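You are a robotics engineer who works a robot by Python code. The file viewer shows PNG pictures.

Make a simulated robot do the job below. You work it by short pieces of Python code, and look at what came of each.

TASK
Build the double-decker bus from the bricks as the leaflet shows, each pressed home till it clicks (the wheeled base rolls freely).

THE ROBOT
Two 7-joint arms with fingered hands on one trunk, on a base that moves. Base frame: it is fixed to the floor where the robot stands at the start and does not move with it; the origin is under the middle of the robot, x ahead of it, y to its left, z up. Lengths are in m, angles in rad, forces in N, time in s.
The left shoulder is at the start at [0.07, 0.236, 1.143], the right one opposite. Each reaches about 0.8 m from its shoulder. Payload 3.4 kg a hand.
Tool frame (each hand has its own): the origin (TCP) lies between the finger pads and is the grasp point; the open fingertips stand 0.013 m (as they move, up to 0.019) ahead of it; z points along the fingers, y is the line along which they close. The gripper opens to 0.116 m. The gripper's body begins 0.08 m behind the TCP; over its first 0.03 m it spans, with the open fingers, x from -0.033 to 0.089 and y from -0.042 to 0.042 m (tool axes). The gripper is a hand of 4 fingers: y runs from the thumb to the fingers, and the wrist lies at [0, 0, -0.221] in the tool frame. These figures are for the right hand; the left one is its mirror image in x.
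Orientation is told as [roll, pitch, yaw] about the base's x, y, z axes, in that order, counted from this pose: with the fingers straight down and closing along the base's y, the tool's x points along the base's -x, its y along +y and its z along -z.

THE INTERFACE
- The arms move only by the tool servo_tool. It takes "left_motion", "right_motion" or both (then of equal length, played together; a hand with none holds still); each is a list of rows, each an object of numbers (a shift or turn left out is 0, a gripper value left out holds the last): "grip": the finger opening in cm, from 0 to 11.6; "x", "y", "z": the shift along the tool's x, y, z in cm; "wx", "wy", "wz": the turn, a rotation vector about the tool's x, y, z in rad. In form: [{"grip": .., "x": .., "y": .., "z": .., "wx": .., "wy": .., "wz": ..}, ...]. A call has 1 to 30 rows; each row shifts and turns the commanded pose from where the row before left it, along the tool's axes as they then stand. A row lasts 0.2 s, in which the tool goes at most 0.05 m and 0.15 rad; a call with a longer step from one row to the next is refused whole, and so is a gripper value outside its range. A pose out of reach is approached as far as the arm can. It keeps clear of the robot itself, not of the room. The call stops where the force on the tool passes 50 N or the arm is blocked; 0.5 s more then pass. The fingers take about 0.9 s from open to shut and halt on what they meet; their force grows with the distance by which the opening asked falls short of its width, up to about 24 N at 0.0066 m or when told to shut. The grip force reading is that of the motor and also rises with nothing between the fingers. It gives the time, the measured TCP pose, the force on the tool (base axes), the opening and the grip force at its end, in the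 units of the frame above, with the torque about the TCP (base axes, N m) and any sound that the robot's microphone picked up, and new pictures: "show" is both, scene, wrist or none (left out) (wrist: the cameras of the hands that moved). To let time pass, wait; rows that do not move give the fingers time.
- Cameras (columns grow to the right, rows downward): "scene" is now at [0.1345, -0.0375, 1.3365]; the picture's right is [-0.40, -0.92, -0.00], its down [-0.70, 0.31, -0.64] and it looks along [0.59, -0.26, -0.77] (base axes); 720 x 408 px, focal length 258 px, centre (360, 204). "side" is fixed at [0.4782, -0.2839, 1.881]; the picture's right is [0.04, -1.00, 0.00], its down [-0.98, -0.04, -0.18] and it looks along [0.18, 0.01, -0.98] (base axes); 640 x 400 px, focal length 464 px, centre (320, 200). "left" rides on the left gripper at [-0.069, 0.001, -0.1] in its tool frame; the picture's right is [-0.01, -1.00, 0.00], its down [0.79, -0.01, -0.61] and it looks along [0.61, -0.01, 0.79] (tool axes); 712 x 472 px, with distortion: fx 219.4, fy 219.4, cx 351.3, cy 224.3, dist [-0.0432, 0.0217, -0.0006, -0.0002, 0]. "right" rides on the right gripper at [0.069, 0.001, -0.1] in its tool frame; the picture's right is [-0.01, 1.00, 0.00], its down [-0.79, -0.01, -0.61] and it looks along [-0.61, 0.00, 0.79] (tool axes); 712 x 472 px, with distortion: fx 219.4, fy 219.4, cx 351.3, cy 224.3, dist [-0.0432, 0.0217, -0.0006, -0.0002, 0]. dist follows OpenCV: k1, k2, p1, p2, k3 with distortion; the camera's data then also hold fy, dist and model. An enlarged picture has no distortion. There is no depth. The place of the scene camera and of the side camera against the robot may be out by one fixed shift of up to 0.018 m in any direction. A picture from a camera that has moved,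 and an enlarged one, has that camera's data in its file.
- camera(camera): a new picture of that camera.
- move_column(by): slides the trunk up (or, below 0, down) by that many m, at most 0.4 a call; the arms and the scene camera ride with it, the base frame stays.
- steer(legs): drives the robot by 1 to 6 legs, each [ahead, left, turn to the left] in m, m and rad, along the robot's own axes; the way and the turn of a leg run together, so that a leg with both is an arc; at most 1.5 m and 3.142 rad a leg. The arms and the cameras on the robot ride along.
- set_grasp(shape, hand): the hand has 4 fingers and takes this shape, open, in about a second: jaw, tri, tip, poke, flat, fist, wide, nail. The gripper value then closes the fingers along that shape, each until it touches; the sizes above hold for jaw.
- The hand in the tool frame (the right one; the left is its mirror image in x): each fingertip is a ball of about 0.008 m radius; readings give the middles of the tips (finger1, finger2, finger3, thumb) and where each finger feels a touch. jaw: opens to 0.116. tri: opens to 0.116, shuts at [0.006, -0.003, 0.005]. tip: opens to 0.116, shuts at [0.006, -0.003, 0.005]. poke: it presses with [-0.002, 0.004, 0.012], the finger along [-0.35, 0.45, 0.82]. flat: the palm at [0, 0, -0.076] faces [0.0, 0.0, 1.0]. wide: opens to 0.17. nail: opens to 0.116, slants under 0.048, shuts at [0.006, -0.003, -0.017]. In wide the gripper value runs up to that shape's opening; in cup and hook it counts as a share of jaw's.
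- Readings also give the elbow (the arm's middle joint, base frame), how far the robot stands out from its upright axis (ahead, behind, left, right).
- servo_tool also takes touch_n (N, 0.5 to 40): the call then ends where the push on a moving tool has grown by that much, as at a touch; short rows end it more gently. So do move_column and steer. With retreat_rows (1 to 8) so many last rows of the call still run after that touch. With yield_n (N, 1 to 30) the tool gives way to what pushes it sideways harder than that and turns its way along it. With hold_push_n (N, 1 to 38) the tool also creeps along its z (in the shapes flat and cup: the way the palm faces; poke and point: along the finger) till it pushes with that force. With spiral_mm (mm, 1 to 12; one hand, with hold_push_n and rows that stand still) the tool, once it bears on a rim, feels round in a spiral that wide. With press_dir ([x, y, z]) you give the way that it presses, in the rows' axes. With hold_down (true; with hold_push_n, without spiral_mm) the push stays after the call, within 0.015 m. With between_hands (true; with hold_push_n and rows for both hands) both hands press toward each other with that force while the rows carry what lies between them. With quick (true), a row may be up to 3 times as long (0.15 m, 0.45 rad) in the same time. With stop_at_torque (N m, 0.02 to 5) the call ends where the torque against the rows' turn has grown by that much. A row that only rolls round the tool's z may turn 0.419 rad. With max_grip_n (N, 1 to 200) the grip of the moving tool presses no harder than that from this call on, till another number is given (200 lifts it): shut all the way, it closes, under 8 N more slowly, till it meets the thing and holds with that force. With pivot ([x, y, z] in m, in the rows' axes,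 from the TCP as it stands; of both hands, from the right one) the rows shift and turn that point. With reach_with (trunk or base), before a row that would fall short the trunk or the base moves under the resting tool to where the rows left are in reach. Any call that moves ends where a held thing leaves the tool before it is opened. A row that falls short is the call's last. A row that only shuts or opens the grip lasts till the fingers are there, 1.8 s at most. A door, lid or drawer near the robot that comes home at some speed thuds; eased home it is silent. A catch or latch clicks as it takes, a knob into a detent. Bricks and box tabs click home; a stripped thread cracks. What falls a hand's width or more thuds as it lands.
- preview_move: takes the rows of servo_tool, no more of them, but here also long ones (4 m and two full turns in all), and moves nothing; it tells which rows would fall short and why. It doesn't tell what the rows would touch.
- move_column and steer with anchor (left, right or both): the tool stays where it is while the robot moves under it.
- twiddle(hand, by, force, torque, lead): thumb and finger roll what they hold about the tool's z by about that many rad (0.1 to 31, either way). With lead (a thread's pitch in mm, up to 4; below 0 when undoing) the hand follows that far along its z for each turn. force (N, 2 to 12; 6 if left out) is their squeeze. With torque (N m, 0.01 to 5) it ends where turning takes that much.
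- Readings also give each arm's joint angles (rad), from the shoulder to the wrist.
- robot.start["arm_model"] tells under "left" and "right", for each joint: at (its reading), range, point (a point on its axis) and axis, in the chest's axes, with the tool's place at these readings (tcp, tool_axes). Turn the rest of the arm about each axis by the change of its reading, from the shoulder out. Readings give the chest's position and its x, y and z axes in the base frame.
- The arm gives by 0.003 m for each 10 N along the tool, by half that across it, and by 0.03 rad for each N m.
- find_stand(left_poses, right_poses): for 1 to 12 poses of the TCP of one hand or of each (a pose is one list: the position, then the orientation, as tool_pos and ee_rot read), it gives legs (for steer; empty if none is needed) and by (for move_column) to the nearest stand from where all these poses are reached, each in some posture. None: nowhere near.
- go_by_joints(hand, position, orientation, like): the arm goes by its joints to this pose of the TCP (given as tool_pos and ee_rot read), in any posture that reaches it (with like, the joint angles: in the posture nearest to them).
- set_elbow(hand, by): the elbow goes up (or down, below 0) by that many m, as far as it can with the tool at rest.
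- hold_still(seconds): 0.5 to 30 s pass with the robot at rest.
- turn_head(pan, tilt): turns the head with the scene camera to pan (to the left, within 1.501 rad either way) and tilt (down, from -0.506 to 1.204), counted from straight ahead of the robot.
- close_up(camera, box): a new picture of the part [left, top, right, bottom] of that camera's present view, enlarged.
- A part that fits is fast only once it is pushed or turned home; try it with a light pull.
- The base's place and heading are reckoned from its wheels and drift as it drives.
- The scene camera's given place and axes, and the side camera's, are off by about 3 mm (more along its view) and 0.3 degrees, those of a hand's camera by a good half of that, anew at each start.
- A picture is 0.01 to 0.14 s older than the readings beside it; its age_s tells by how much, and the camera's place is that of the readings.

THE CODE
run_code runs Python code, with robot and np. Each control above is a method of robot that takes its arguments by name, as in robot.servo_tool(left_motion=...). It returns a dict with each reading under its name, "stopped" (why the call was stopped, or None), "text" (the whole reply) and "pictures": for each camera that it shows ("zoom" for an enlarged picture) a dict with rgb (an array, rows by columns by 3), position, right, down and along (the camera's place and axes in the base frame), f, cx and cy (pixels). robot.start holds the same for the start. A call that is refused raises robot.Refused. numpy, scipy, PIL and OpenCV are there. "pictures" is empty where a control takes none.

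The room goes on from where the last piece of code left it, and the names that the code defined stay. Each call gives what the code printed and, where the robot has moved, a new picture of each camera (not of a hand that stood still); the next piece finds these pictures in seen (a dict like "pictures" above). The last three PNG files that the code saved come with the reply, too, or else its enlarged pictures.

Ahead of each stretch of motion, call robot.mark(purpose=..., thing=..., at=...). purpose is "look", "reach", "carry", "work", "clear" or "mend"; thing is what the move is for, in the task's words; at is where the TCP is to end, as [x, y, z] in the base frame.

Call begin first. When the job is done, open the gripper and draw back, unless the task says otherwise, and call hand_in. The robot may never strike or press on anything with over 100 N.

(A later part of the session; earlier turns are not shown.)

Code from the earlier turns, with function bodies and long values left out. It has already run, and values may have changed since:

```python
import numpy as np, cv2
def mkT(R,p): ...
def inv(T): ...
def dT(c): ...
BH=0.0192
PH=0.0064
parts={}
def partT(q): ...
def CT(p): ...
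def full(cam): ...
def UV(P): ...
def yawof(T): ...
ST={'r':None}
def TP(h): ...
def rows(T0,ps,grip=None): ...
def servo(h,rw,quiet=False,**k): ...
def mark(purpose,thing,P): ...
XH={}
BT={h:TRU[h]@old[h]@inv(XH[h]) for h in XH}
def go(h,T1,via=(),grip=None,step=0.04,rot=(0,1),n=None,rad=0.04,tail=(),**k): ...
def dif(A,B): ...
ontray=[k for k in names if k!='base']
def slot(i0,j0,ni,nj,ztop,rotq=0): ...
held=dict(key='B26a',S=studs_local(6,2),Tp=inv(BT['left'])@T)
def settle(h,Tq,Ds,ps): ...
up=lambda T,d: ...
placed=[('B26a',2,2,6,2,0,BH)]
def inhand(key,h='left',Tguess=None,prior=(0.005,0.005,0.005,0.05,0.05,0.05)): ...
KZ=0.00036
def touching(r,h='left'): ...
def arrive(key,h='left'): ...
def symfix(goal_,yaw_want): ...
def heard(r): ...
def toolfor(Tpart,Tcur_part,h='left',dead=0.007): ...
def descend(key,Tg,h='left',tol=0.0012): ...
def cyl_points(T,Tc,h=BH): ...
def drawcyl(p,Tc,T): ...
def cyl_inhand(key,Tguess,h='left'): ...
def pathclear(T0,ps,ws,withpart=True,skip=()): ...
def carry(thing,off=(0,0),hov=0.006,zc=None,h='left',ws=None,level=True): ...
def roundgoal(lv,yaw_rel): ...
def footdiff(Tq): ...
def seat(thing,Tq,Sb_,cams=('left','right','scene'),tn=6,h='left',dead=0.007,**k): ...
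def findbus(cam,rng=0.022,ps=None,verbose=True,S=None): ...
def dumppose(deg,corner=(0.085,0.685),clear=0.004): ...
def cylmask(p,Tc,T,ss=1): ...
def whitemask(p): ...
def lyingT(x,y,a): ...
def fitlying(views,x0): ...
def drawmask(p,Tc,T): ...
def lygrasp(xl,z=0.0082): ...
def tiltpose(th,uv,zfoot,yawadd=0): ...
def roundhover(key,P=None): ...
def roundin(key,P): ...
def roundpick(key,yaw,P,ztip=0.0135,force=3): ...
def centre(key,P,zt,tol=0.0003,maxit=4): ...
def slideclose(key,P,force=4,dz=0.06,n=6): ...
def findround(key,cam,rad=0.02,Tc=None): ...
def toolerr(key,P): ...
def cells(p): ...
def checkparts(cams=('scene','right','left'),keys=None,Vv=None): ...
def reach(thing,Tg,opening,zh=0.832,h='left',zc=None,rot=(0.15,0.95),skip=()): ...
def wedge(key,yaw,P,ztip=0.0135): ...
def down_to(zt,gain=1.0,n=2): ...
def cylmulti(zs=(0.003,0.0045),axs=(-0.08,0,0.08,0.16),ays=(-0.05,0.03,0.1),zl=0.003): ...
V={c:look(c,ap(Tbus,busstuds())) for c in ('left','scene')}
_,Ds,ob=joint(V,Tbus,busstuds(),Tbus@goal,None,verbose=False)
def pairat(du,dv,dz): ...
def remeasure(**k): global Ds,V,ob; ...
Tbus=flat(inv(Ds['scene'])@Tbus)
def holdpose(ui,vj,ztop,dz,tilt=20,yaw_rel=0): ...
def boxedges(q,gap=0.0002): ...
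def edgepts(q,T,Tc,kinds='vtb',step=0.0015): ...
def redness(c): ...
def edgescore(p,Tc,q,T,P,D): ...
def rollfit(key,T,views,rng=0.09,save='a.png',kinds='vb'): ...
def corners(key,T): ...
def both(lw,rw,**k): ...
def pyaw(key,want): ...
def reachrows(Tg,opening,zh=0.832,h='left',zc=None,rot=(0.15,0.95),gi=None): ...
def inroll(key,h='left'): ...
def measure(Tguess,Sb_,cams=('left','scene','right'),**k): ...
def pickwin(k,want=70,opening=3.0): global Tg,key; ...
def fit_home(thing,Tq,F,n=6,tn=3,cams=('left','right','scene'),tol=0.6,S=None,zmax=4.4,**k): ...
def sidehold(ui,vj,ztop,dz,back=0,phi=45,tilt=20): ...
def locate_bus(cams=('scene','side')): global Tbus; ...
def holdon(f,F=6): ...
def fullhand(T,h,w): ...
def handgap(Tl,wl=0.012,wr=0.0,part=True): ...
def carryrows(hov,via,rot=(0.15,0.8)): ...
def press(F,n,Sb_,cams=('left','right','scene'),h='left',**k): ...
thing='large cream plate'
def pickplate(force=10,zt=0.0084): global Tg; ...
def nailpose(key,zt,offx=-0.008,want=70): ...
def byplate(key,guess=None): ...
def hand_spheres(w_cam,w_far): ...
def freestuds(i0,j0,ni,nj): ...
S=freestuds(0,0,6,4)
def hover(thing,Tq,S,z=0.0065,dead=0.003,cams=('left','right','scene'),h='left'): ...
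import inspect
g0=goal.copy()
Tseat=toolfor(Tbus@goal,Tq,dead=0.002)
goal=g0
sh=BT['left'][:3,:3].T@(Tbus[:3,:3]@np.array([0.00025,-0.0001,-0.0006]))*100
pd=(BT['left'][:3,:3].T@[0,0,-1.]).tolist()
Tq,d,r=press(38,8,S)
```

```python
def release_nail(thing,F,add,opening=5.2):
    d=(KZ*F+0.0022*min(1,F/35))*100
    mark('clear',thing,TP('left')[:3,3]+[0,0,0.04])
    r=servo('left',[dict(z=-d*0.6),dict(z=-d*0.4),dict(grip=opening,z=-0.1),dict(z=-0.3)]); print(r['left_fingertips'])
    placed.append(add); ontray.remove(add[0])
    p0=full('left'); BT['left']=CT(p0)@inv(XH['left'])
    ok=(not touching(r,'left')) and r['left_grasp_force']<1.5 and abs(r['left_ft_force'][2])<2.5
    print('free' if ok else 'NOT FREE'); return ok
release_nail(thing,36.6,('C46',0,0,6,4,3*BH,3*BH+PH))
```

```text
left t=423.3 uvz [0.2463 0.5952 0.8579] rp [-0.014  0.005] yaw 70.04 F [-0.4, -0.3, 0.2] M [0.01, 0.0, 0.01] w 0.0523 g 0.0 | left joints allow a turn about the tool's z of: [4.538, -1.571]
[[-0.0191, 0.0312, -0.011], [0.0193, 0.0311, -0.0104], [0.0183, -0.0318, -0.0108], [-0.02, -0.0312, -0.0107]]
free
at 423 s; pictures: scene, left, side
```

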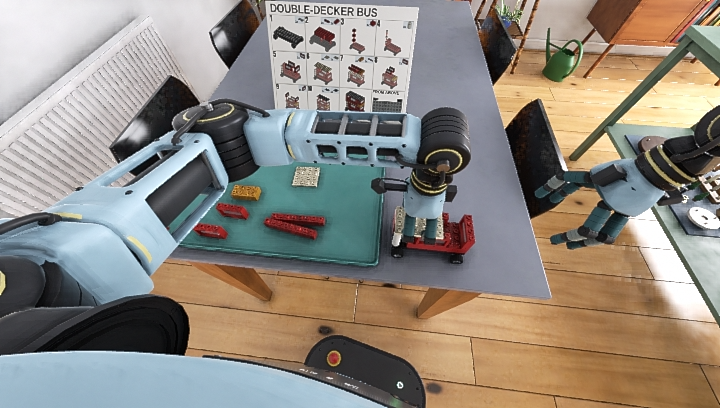

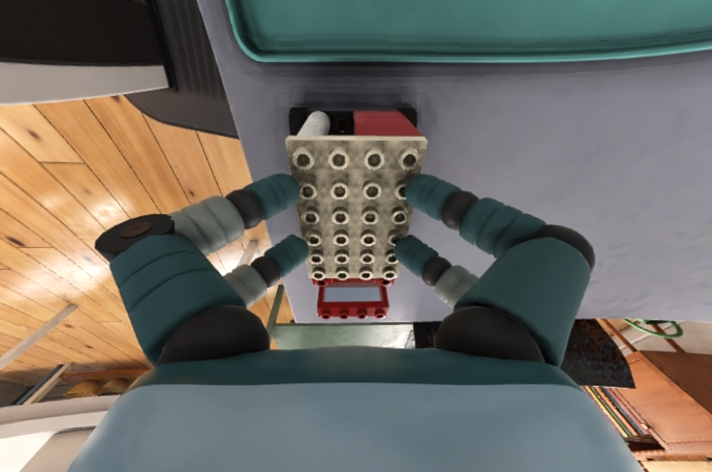

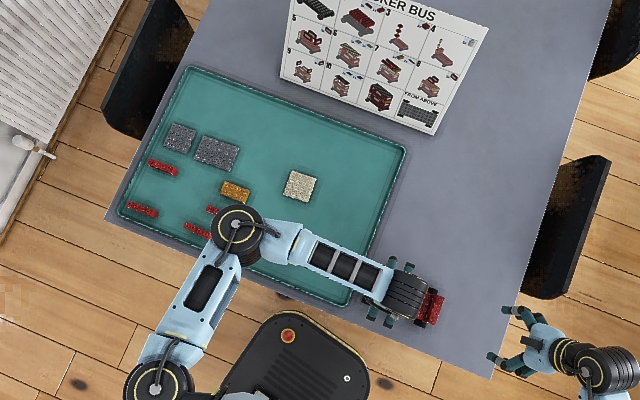

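```python
key='C44'; thing='small cream plate'
print(parts[key])
Tg=nailpose(key,-0.007,offx=0.008)
print(UV(Tg[:3,3]),np.degrees(yawof(Tg)))
lw,T1,c=reachrows(Tg,5.2,zh=0.815)
lw=[{k:v for k,v in x.items() if k!='grip'} for x in lw]
assert c>0.001
mark('reach',thing,Tg[:3,3])
r=servo('left',lw); BT['left']=T1; assert not r['stopped']
print(arrive(key), UV(Tbus[:3,3]), np.degrees(yawof(Tbus)))
```

```text
{'n': 4, 'm': 4, 'h': 0.0064, 'x': np.float64(0.7161851657078212), 'y': np.float64(-0.2293400454620551), 'z': np.float64(0.7764256289696331), 'a': np.float64(-1.8629303430195214)}
[-0.0215  0.7519  0.7694] 73.26195381812268
path 11 [(np.float64(21.2), '@C46', 0, 6), (np.float64(37.7), 'C44', 6, 7)]
left t=426.7 uvz [-0.0225  0.7536  0.8142] rp [0.    0.003] yaw 73.08 F [1.1, -1.0, 1.1] M [-0.02, 0.02, 0.01] w 0.0521 g 0.1 | left joints allow a turn about the tool's z of: [3.84, -2.094]
left pnp [-0.0014 -0.0009 -0.001   0.0056 -0.0006 -0.0001] 16 0.086
arrive [ 1.37 -0.62  0.3   0.02 -0.13  0.11]
refit C44 16 0.09 [-0.01  0.04  0.05  0.01 -0.   -0.  ]
bus scene 37 0.07 peak 24.6/16.5 [0.2899 0.5968 0.7973] [-1.23 -0.02  0.44  0.06 -0.01  0.02]
bus side 36 0.08 peak 22.0/15.6 [0.2898 0.5969 0.7978] [-1.29  0.07  0.87  0.11  0.02 -0.01]
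True [0.2899 0.5968 0.7969] 70.16193060455038
at 427 s; pictures: scene, left, side, 2329_zoom.png, 2331_zoom.png, 2333_zoom.png
```

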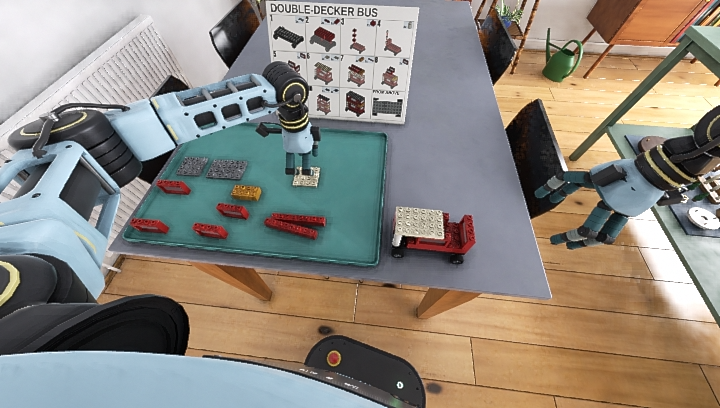

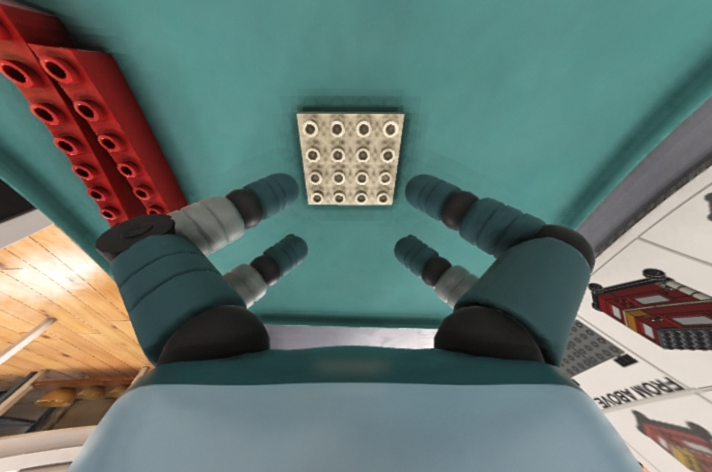

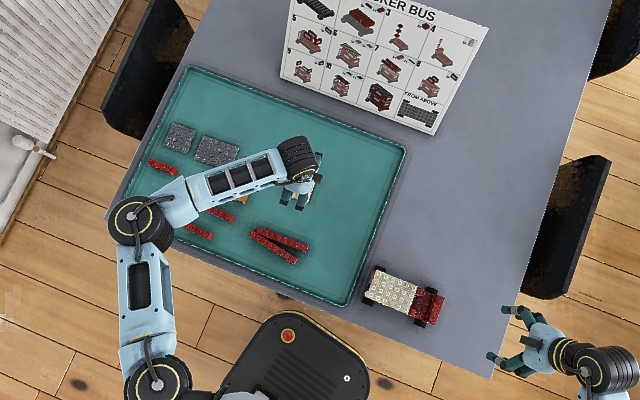

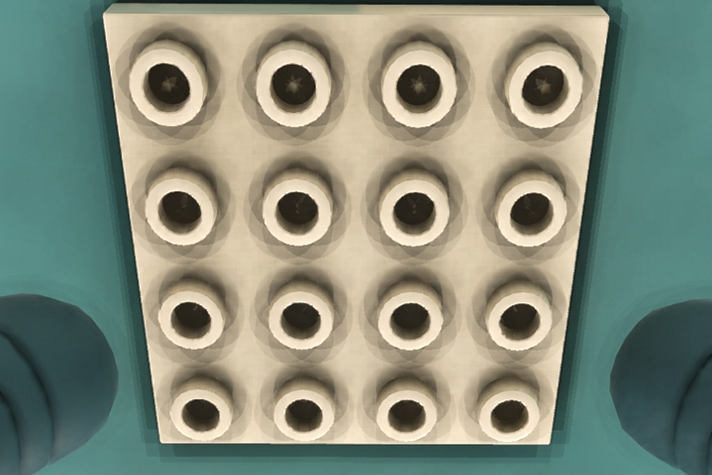

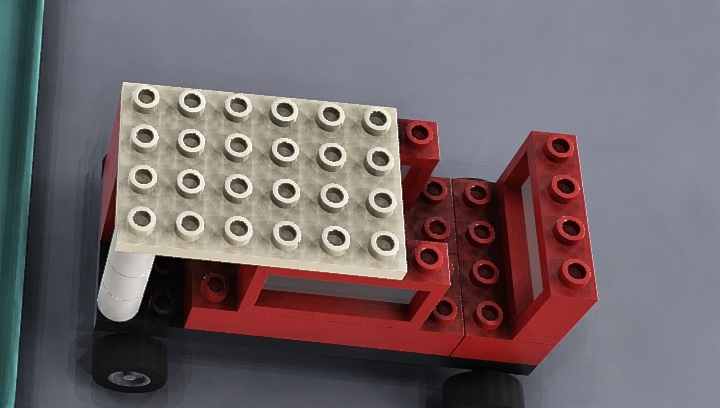

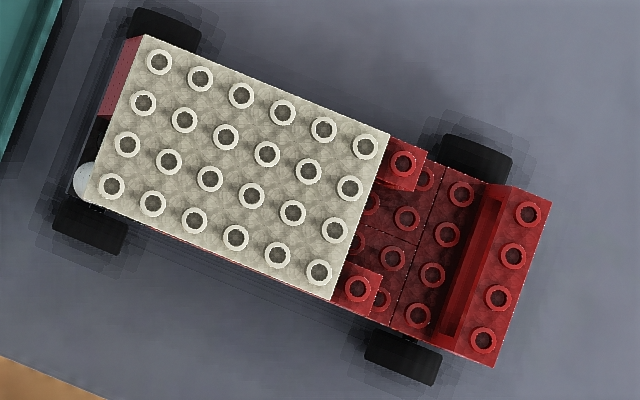

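```python
Tg=nailpose(key,-0.007,offx=0.008)
r=go('left',up(Tg,0.006),step=0.016)
byplate(key,partT(parts[key])); print(dif(up(Tg,0.006),BT['left']))
```

```text
left t=427.8 uvz [-0.0234  0.7521  0.7754] rp [0.    0.003] yaw 73.08 F [0.3, -1.1, 0.4] M [0.0, -0.01, -0.01] w 0.0521 g 0.0 | left joints allow a turn about the tool's z of: [3.84, -2.094]
inhand 16 0.14 [-0.47  0.3  -0.96  0.08 -0.17  0.12]
plate in tool [-8.4725 -0.3049 -0.0426] [-0.0029  0.0014 -1.    ] err [ 0.47  0.32 -6.93 -0.08 -0.17  0.12]
[ 0.47  0.32 -0.93 -0.08 -0.17  0.12]
at 428 s; pictures: scene, left, side, 2337_zoom.png
```

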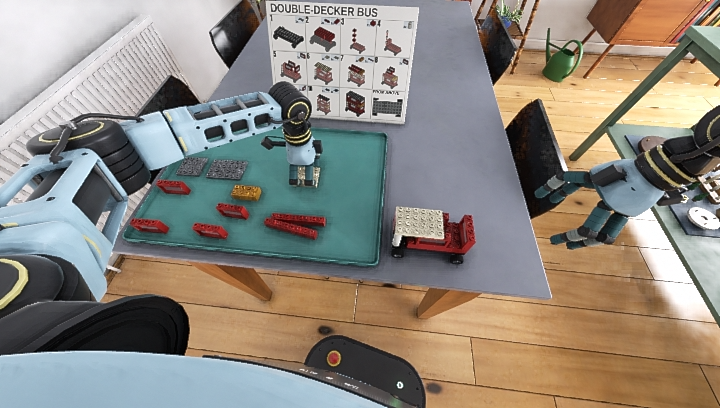

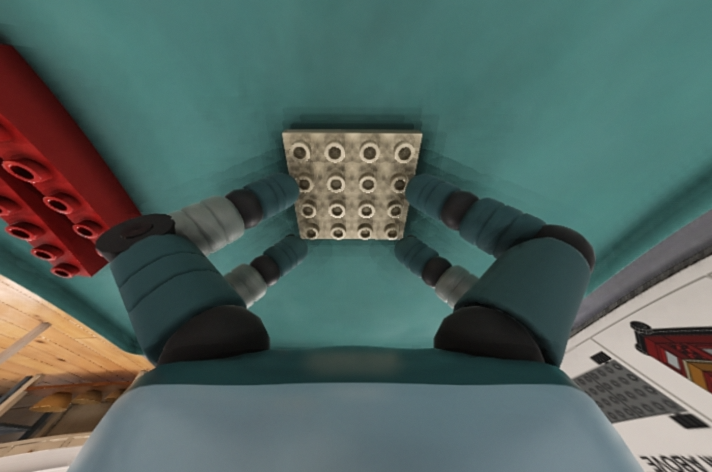

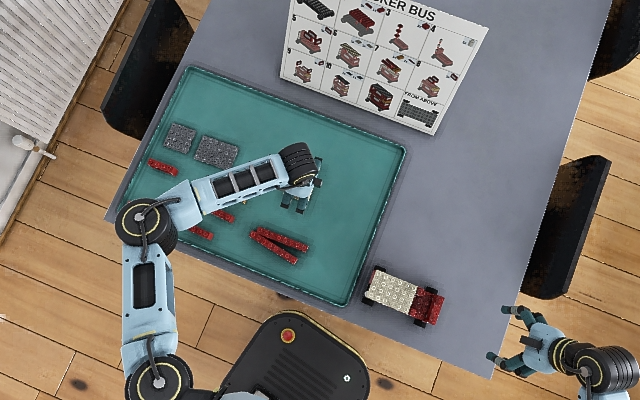

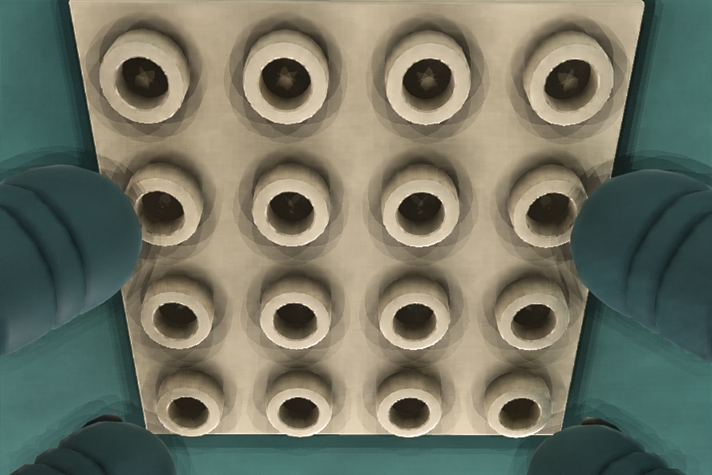

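```python
mark('reach',thing,Tg[:3,3])
r=servo('left',rows(BT['left'],[up(Tg,0.003),up(Tg,0.0),up(Tg,-0.002)]))
print(r['left_fingertips'])
if 2<r['left_ft_force'][2]<12:
    r=servo('left',[dict(grip=4.0),{},{},{}],max_grip_n=8)
    print(r['left_fingertips'])
    BT['left']=up(Tg,-0.0005); byplate(key,partT(parts[key]))
```

```text
left t=428.8 uvz [-0.0247  0.7521  0.7689] rp [0.    0.005] yaw 73.08 F [0.5, 0.1, 7.6] M [-0.01, 0.06, -0.03] w 0.0521 g 0.1 | left_touch: [[-0.017, 0.0283, -0.0061], [0.0179, 0.0286, -0.0059], [0.018, -0.028, -0.0056], [-0.0169, -0.0283, -0.0066]] ; left joints allow a turn about the tool's z of: [3.84, -2.094]
[[-0.0192, 0.0309, -0.0104], [0.0187, 0.0316, -0.0105], [0.0183, -0.0318, -0.0108], [-0.02, -0.0312, -0.0107]]
left t=429.9 uvz [-0.0248  0.752   0.7689] rp [-0.002  0.003] yaw 73.08 F [-1.4, -0.1, 7.1] M [0.02, -0.03, 0.0] w 0.0493 g 7.4 | left_touch: [[-0.0159, 0.0273, -0.0041], [0.0171, 0.0281, -0.0056], [0.0173, -0.0287, -0.0039], [-0.0165, -0.0281, -0.0049]] ; left joints allow a turn about the tool's z of: [3.84, -2.094]
[[-0.0181, 0.0289, -0.0132], [0.0182, 0.0288, -0.0131], [0.0193, -0.0286, -0.0131], [-0.0189, -0.0291, -0.0132]]
inhand 12 0.14 [ 0.38  0.09 -0.93 -0.09 -0.1   0.11]
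plate in tool [-7.6239 -0.0896 -6.5655] [-0.0017 -0.0016 -1.    ] err [-0.39  0.09 -0.42  0.09 -0.1   0.11]
at 430 s; pictures: scene, left, side, 2342_zoom.png
```

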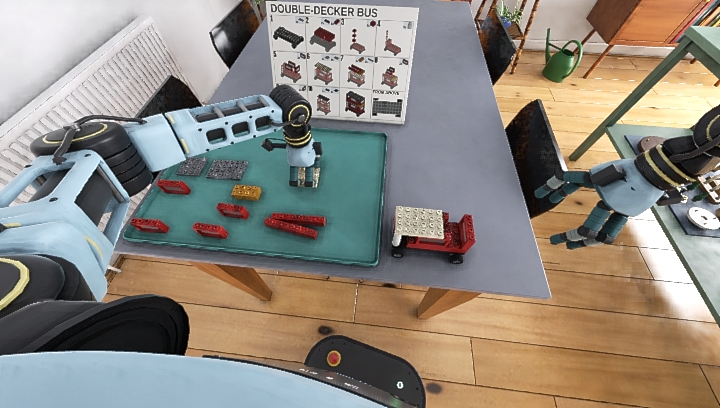

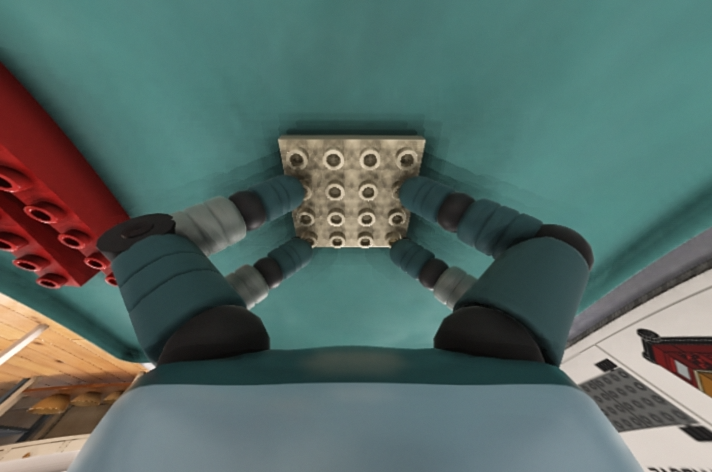

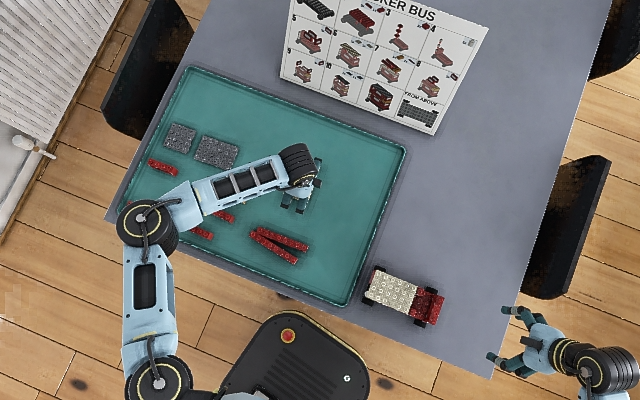

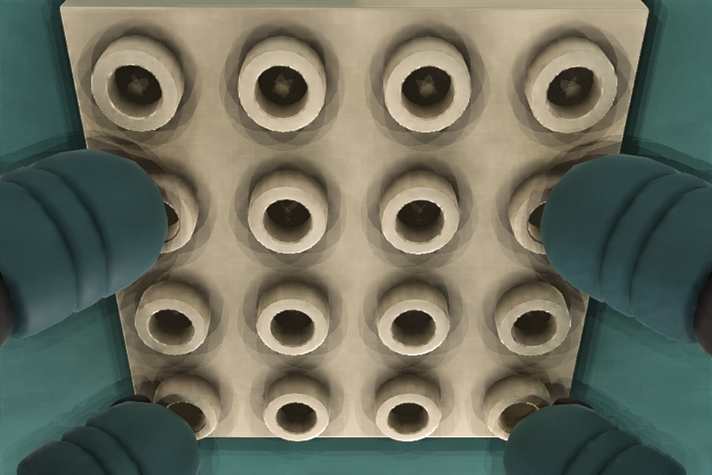

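```python
goal=symfix(slot(6,0,4,4,3*BH+PH),np.radians(70)) if False else None
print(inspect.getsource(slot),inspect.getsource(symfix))
mark('carry',thing,(Tbus@slot(6,0,4,4,3*BH+PH))[:3,3])
r=servo('left',[dict(z=-0.6),dict(z=-0.8),dict(z=-0.8)])
BT['left']=up(BT['left'],0.020)
inhand(key,Tguess=BT['left']@held['Tp']); print(held['Tp'][:3,3]*1000,held['Tp'][:3,2])
```

```text
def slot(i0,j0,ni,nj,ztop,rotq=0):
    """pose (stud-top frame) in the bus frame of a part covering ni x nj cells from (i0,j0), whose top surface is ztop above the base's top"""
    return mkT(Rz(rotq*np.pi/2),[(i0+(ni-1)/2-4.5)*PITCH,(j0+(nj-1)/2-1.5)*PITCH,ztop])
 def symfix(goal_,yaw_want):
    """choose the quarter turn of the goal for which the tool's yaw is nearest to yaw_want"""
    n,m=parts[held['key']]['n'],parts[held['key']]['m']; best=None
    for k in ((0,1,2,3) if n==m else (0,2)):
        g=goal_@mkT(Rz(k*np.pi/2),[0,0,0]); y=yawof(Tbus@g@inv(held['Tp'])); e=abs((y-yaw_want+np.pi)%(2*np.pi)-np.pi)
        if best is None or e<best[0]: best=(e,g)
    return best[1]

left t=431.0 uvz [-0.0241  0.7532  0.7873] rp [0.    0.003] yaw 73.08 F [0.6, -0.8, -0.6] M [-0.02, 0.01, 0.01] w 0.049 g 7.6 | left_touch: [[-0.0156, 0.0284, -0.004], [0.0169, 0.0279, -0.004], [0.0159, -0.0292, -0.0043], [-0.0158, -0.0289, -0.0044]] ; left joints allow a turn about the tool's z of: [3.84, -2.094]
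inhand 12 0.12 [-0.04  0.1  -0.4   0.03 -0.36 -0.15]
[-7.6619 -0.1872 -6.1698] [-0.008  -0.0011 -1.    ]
at 431 s; pictures: scene, left, side, 2346_zoom.png
```

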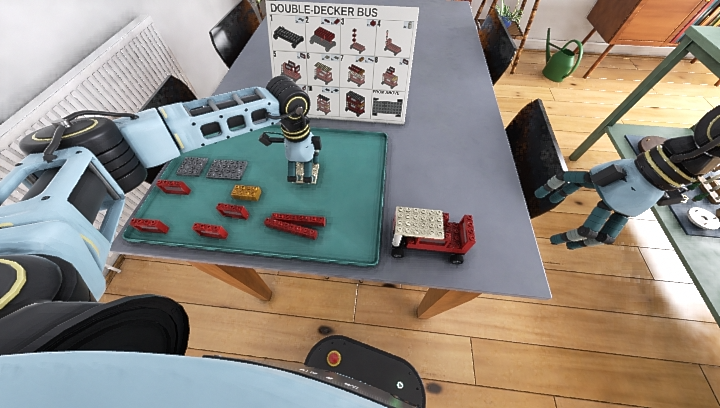

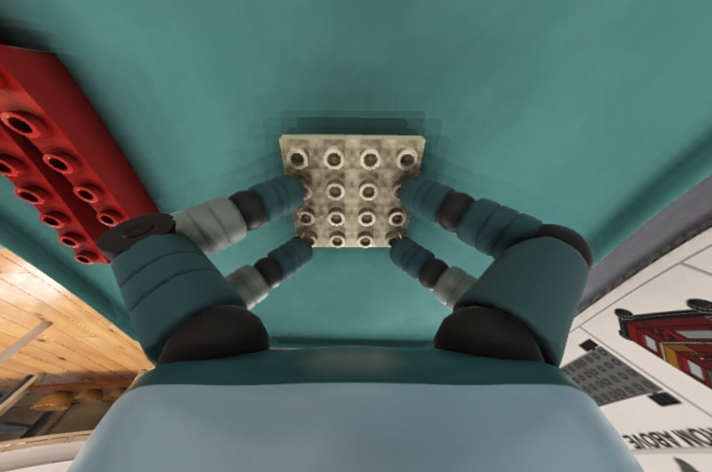

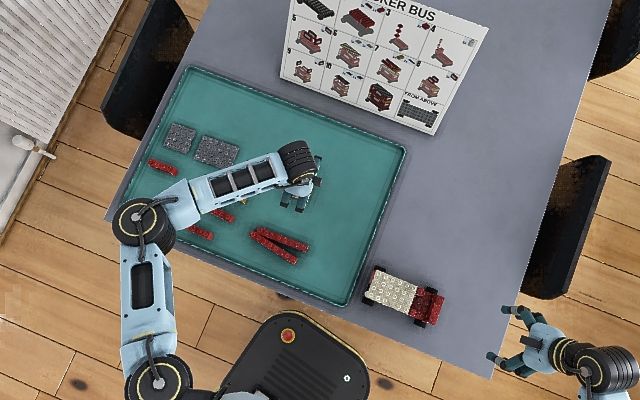

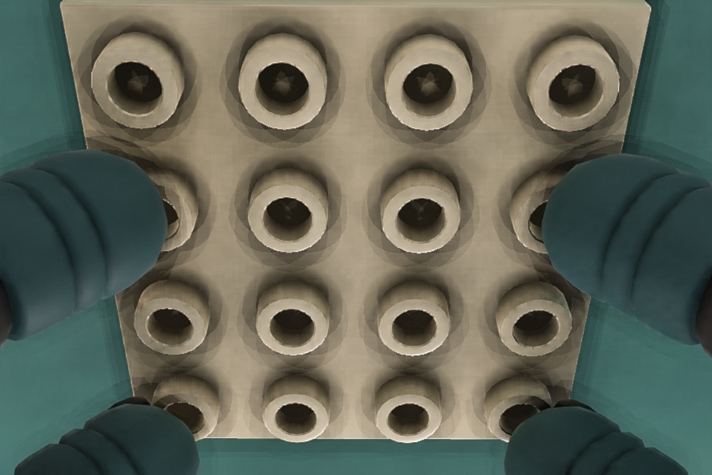

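```python
goal=symfix(slot(6,0,4,4,3*BH+PH),np.radians(70))
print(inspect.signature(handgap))
Th=Tbus@goal@inv(held['Tp'])
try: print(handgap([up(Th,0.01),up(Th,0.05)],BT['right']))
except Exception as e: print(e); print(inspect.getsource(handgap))
print(UV(Th[:3,3]),UV((BT['right']@XH['right'])[:3,3]))
```

```text
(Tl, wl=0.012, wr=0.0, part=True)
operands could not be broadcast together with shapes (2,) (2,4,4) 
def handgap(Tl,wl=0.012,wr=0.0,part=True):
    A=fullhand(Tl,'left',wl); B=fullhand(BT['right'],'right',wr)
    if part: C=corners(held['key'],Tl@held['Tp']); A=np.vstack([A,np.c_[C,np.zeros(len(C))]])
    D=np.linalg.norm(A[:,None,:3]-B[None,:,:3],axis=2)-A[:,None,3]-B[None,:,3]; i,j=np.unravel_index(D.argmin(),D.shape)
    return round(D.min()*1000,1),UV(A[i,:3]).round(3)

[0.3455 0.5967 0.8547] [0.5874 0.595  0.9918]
at 431 s; pictures: none, as the robot has not moved
```

```python
print([handgap(up(Th,z),wl=0.05,wr=0.08) for z in (0.01,0.05)])
Tp_=carry(thing,(0.001,0),hov=0.008,level=False)
S=freestuds(6,0,4,4)
Tq=measure(Tp_,S,cams=('left','right','scene'))
```

```text
[(np.float64(69.9), array([0.347, 0.597, 1.086])), (np.float64(67.2), array([0.388, 0.597, 1.029]))]
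tilt [ 0.07 -0.46  0.  ]
path clearance (np.float64(0.006181423784210153), '@C46', 12, 13)
left t=435.0 uvz [0.3416 0.5989 0.8685] rp [-0.004  0.002] yaw 70.62 F [0.1, 0.0, 0.4] M [-0.01, 0.01, 0.02] w 0.0488 g 8.4 | left_touch: [[-0.0154, 0.0276, -0.0033], [0.0164, 0.0285, -0.0039], [0.0164, -0.0288, -0.0042], [-0.0154, -0.0286, -0.0042]] ; left joints allow a turn about the tool's z of: [4.538, -1.745]
 left/b n=11 e=0.42 left/p n=12 e=0.21 right/b n=18 e=0.14 right/p n=8 e=0.12 scene/b n=24 e=0.13 scene/p n=6 e=0.14  sd [0.04 0.05 0.09 0.15 0.11 0.06]
rel(bus axes) [-1.16  0.89 13.41 -0.39 -0.08  0.33]
at 435 s; pictures: scene, left, side, 2353_zoom.png, 2355_zoom.png, 2357_zoom.png
```

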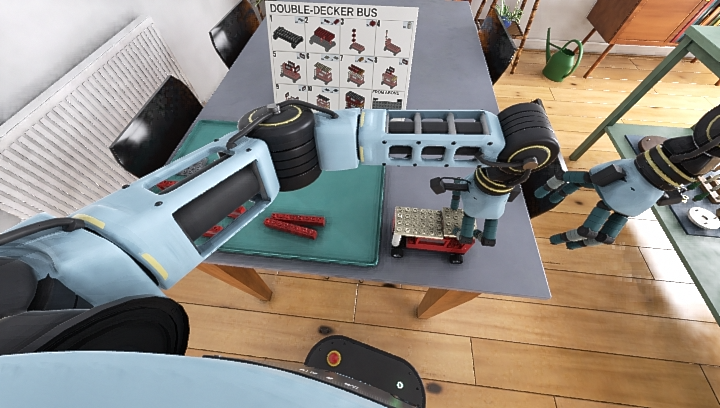

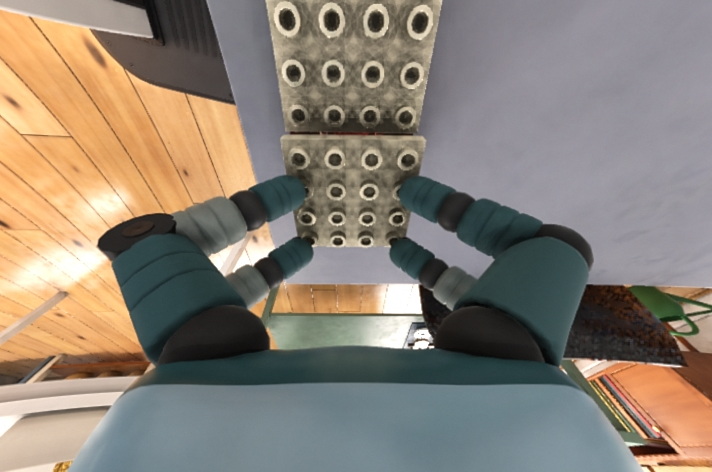

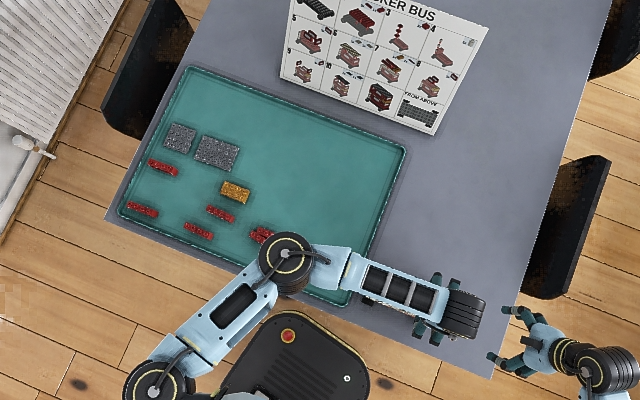

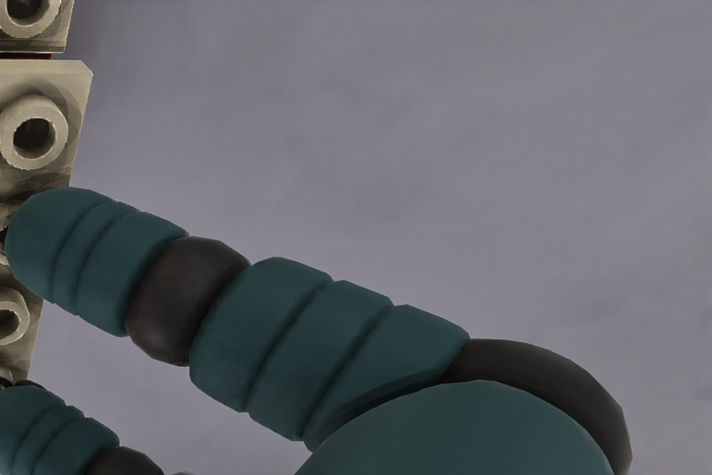

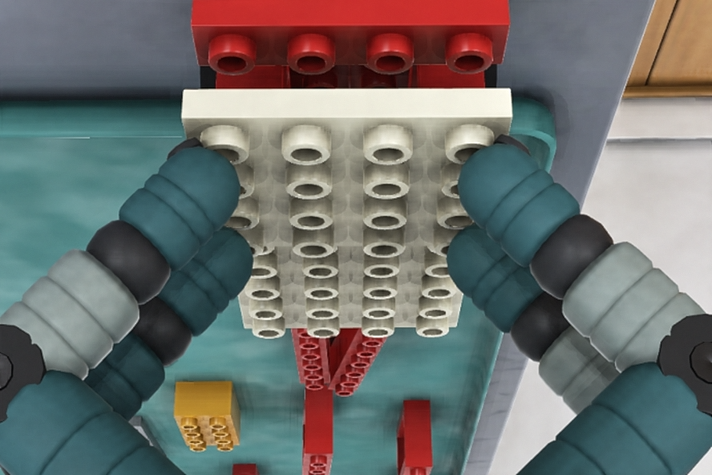

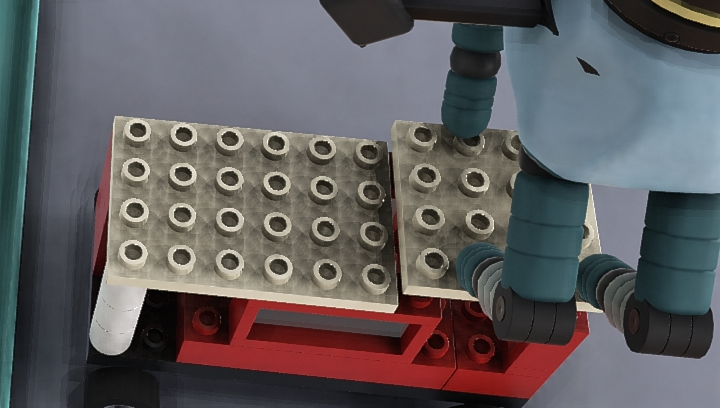

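```python
def fine(thing,Tq,S,z=0.005,off=(0,0),dead=0.002,cams=('left','right','scene'),h='left',**k):
    settle(h,Tq,Ds,V[h]); Ts=toolfor(Tbus@mkT(np.eye(3),[off[0],off[1],0])@goal,Tq,dead=dead)
    z0=(inv(Tbus@goal)@Tq)[2,3]
    zs=[z+0.0008,z] if z0<z+0.003 else [z+(z0-z)*0.6,z+0.0015,z]
    mark('work',thing,Ts[:3,3])
    r=servo(h,rows(BT[h],[up(Ts,zz) for zz in zs]),quiet=True); print(r[h+'_ft_force'],r['stopped'])
    Tq=measure(up(Tbus@goal,z),S,cams=cams,**k); return Tq,footdiff(Tq)
def enter(thing,Tq,S,F=12,off=(0,0),cams=('left','right','scene'),h='left',gain=0.8,n=3,**k):
    d=footdiff(Tq)
    sh=BT[h][:3,:3].T@(Tbus[:3,:3]@np.array([(off[0]*1000-d[0])*gain,(off[1]*1000-d[1])*gain,-0.4]))/10
    wz=BT[h][:3,:3].T@np.array([0,0,-np.radians(d[5])*gain])
    pd=(BT[h][:3,:3].T@[0,0,-1.]).tolist()
    r=servo(h,[dict(x=sh[0],y=sh[1],z=sh[2],wx=wz[0],wy=wz[1],wz=wz[2])]+[{}]*n,hold_push_n=F,press_dir=pd)
    Tq=measure(up(Tbus@goal,0.003),S,cams=cams,**k); return Tq,footdiff(Tq),r
Tq,d=fine(thing,Tq,S,z=0.0053,off=(0.0005,-0.0001)); print(d)
```

```text
[-0.3, -0.8, -1.1] None
 left/b n=8 e=0.25 left/p n=12 e=0.15 right/b n=18 e=0.10 right/p n=8 e=0.13 scene/b n=24 e=0.06 scene/p n=6 e=0.10  sd [0.04 0.04 0.09 0.15 0.11 0.06]
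rel(bus axes) [ 0.6   0.1   5.49  0.01  0.12 -0.14]
[ 0.58  0.1   5.49  0.01  0.12 -0.14]
at 436 s; pictures: scene, left, side, 2364_zoom.png, 2366_zoom.png, 2368_zoom.png
```

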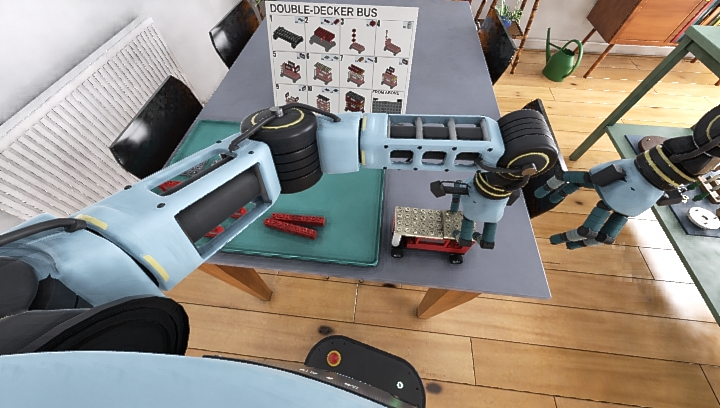

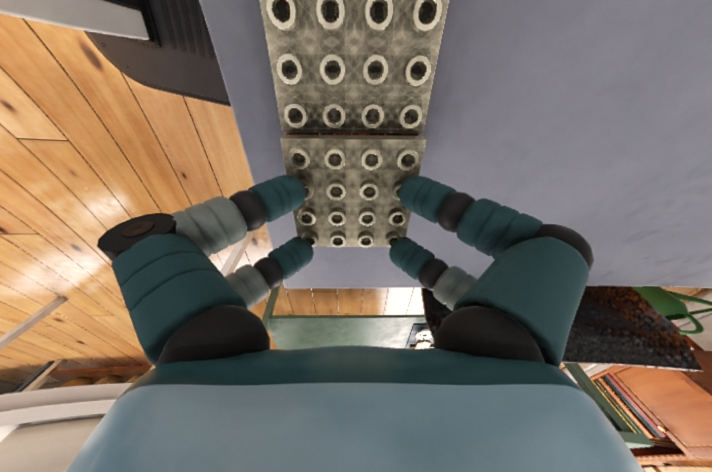

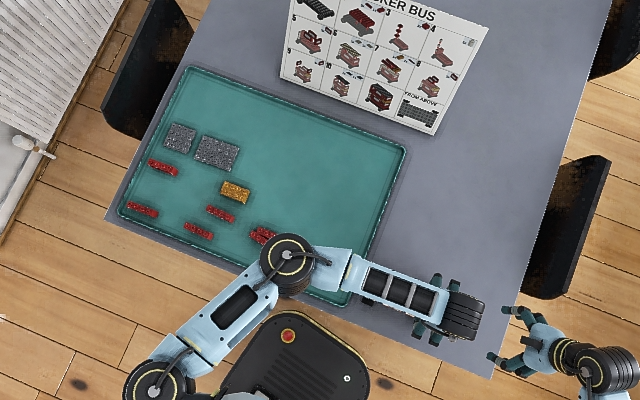

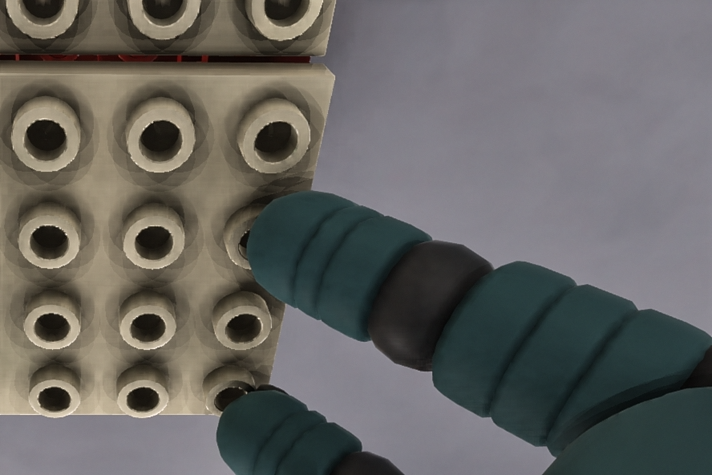

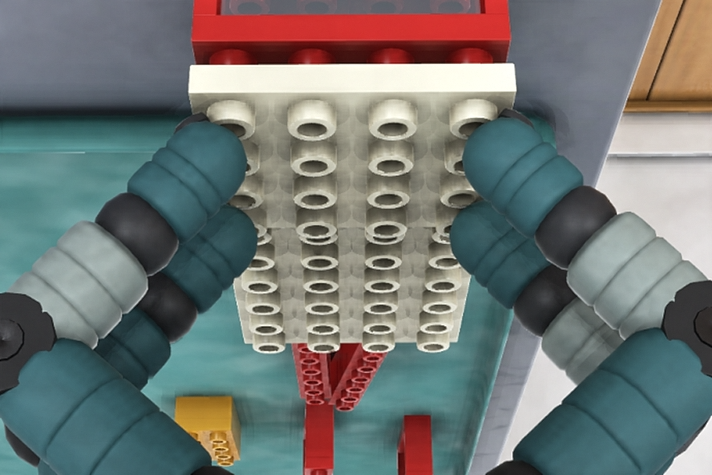

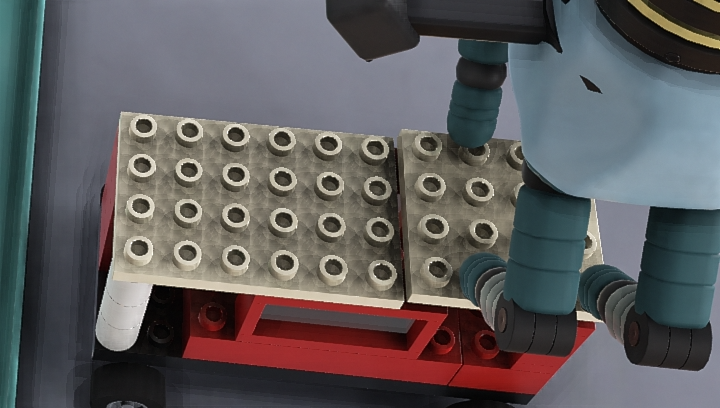

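```python
Tq,d,r=enter(thing,Tq,S,F=10,gain=1.0); print(d)
```

```text
left t=437.0 uvz [0.3445 0.5982 0.8576] rp [-0.013  0.003] yaw 70.22 F [0.4, 0.3, 9.4] M [0.01, 0.03, 0.06] w 0.0487 g 8.4 | left_touch: [[-0.0151, 0.0287, -0.005], [0.0169, 0.028, -0.005], [0.0182, -0.029, -0.0031], [-0.0154, -0.0291, -0.0037]] ; left joints allow a turn about the tool's z of: [4.538, -1.745]
 left/b n=8 e=0.21 left/p n=12 e=0.25 right/b n=22 e=0.12 right/p n=8 e=0.12 scene/b n=24 e=0.10 scene/p n=6 e=0.16  sd [0.04 0.04 0.07 0.15 0.11 0.06]
rel(bus axes) [0.16 0.13 2.93 0.05 0.11 0.09]
[0.14 0.14 2.93 0.05 0.11 0.09]
at 437 s; pictures: scene, side, 2375_zoom.png, 2377_zoom.png, 2379_zoom.png
```

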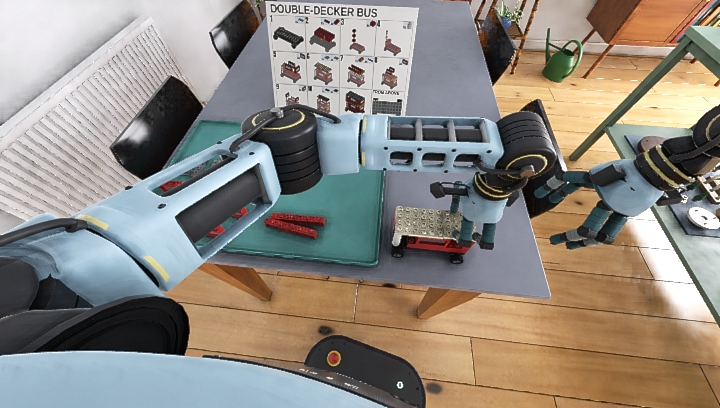

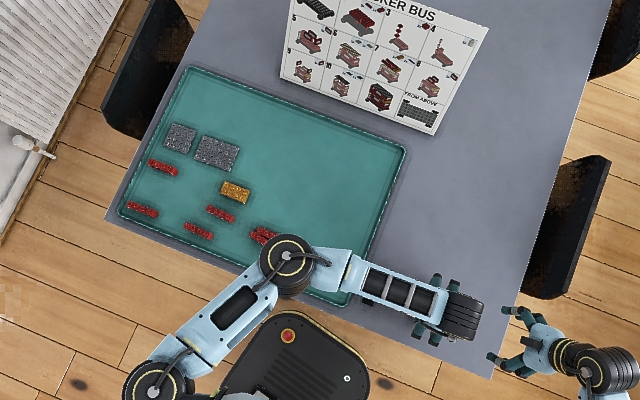

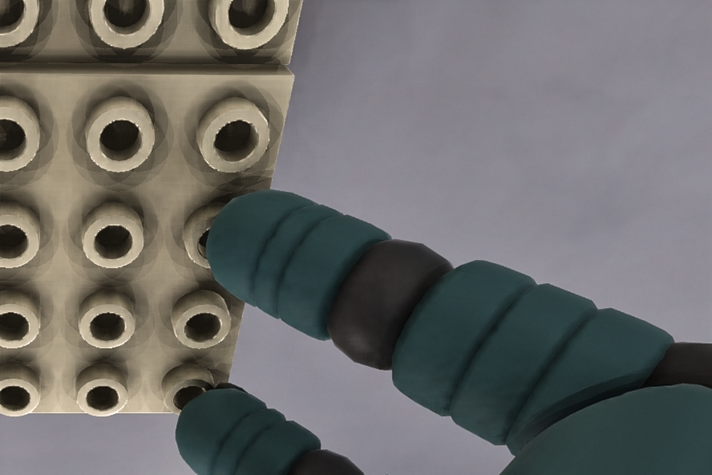

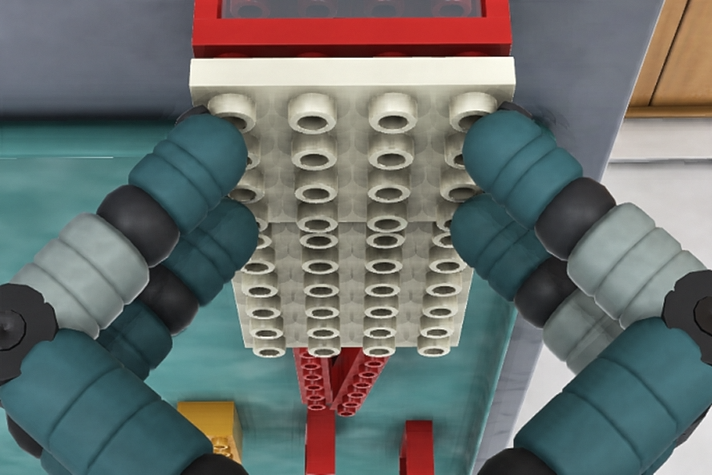

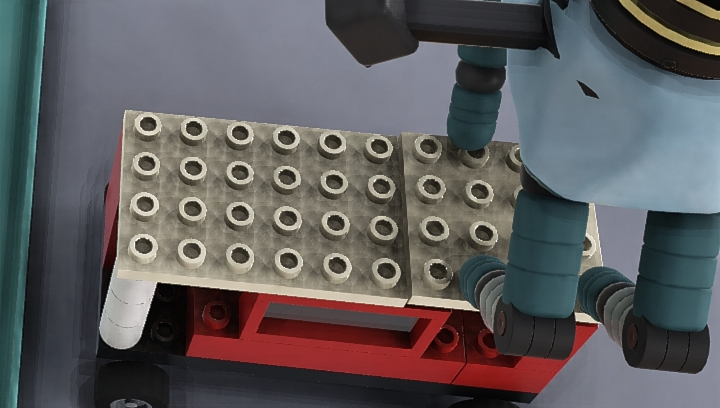

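```python
Tq,d,r=press(28,6,S); print(d,heard(r))
```

```text
left t=438.5 uvz [0.344  0.5975 0.8528] rp [-0.014  0.007] yaw 70.04 F [0.1, 0.2, 28.3] M [0.05, 0.03, 0.03] w 0.048 g 7.9 | left_touch: [[-0.0162, 0.0282, -0.006], [0.0184, 0.0282, -0.0061], [0.0177, -0.029, -0.0051], [-0.0166, -0.0294, -0.0055]] ; left joints allow a turn about the tool's z of: [4.538, -1.571] ; heard: click
 left/b n=8 e=0.16 left/p n=12 e=0.21 right/b n=22 e=0.09 right/p n=8 e=0.07 scene/b n=24 e=0.08 scene/p n=6 e=0.10  sd [0.04 0.03 0.07 0.15 0.11 0.05]
rel(bus axes) [ 0.09  0.07 -0.1   0.15  0.09  0.05]
[ 0.07  0.1  -0.1   0.15  0.09  0.05] ['heard: click']
at 439 s; pictures: scene, left, side, 2386_zoom.png, 2388_zoom.png, 2390_zoom.png
```

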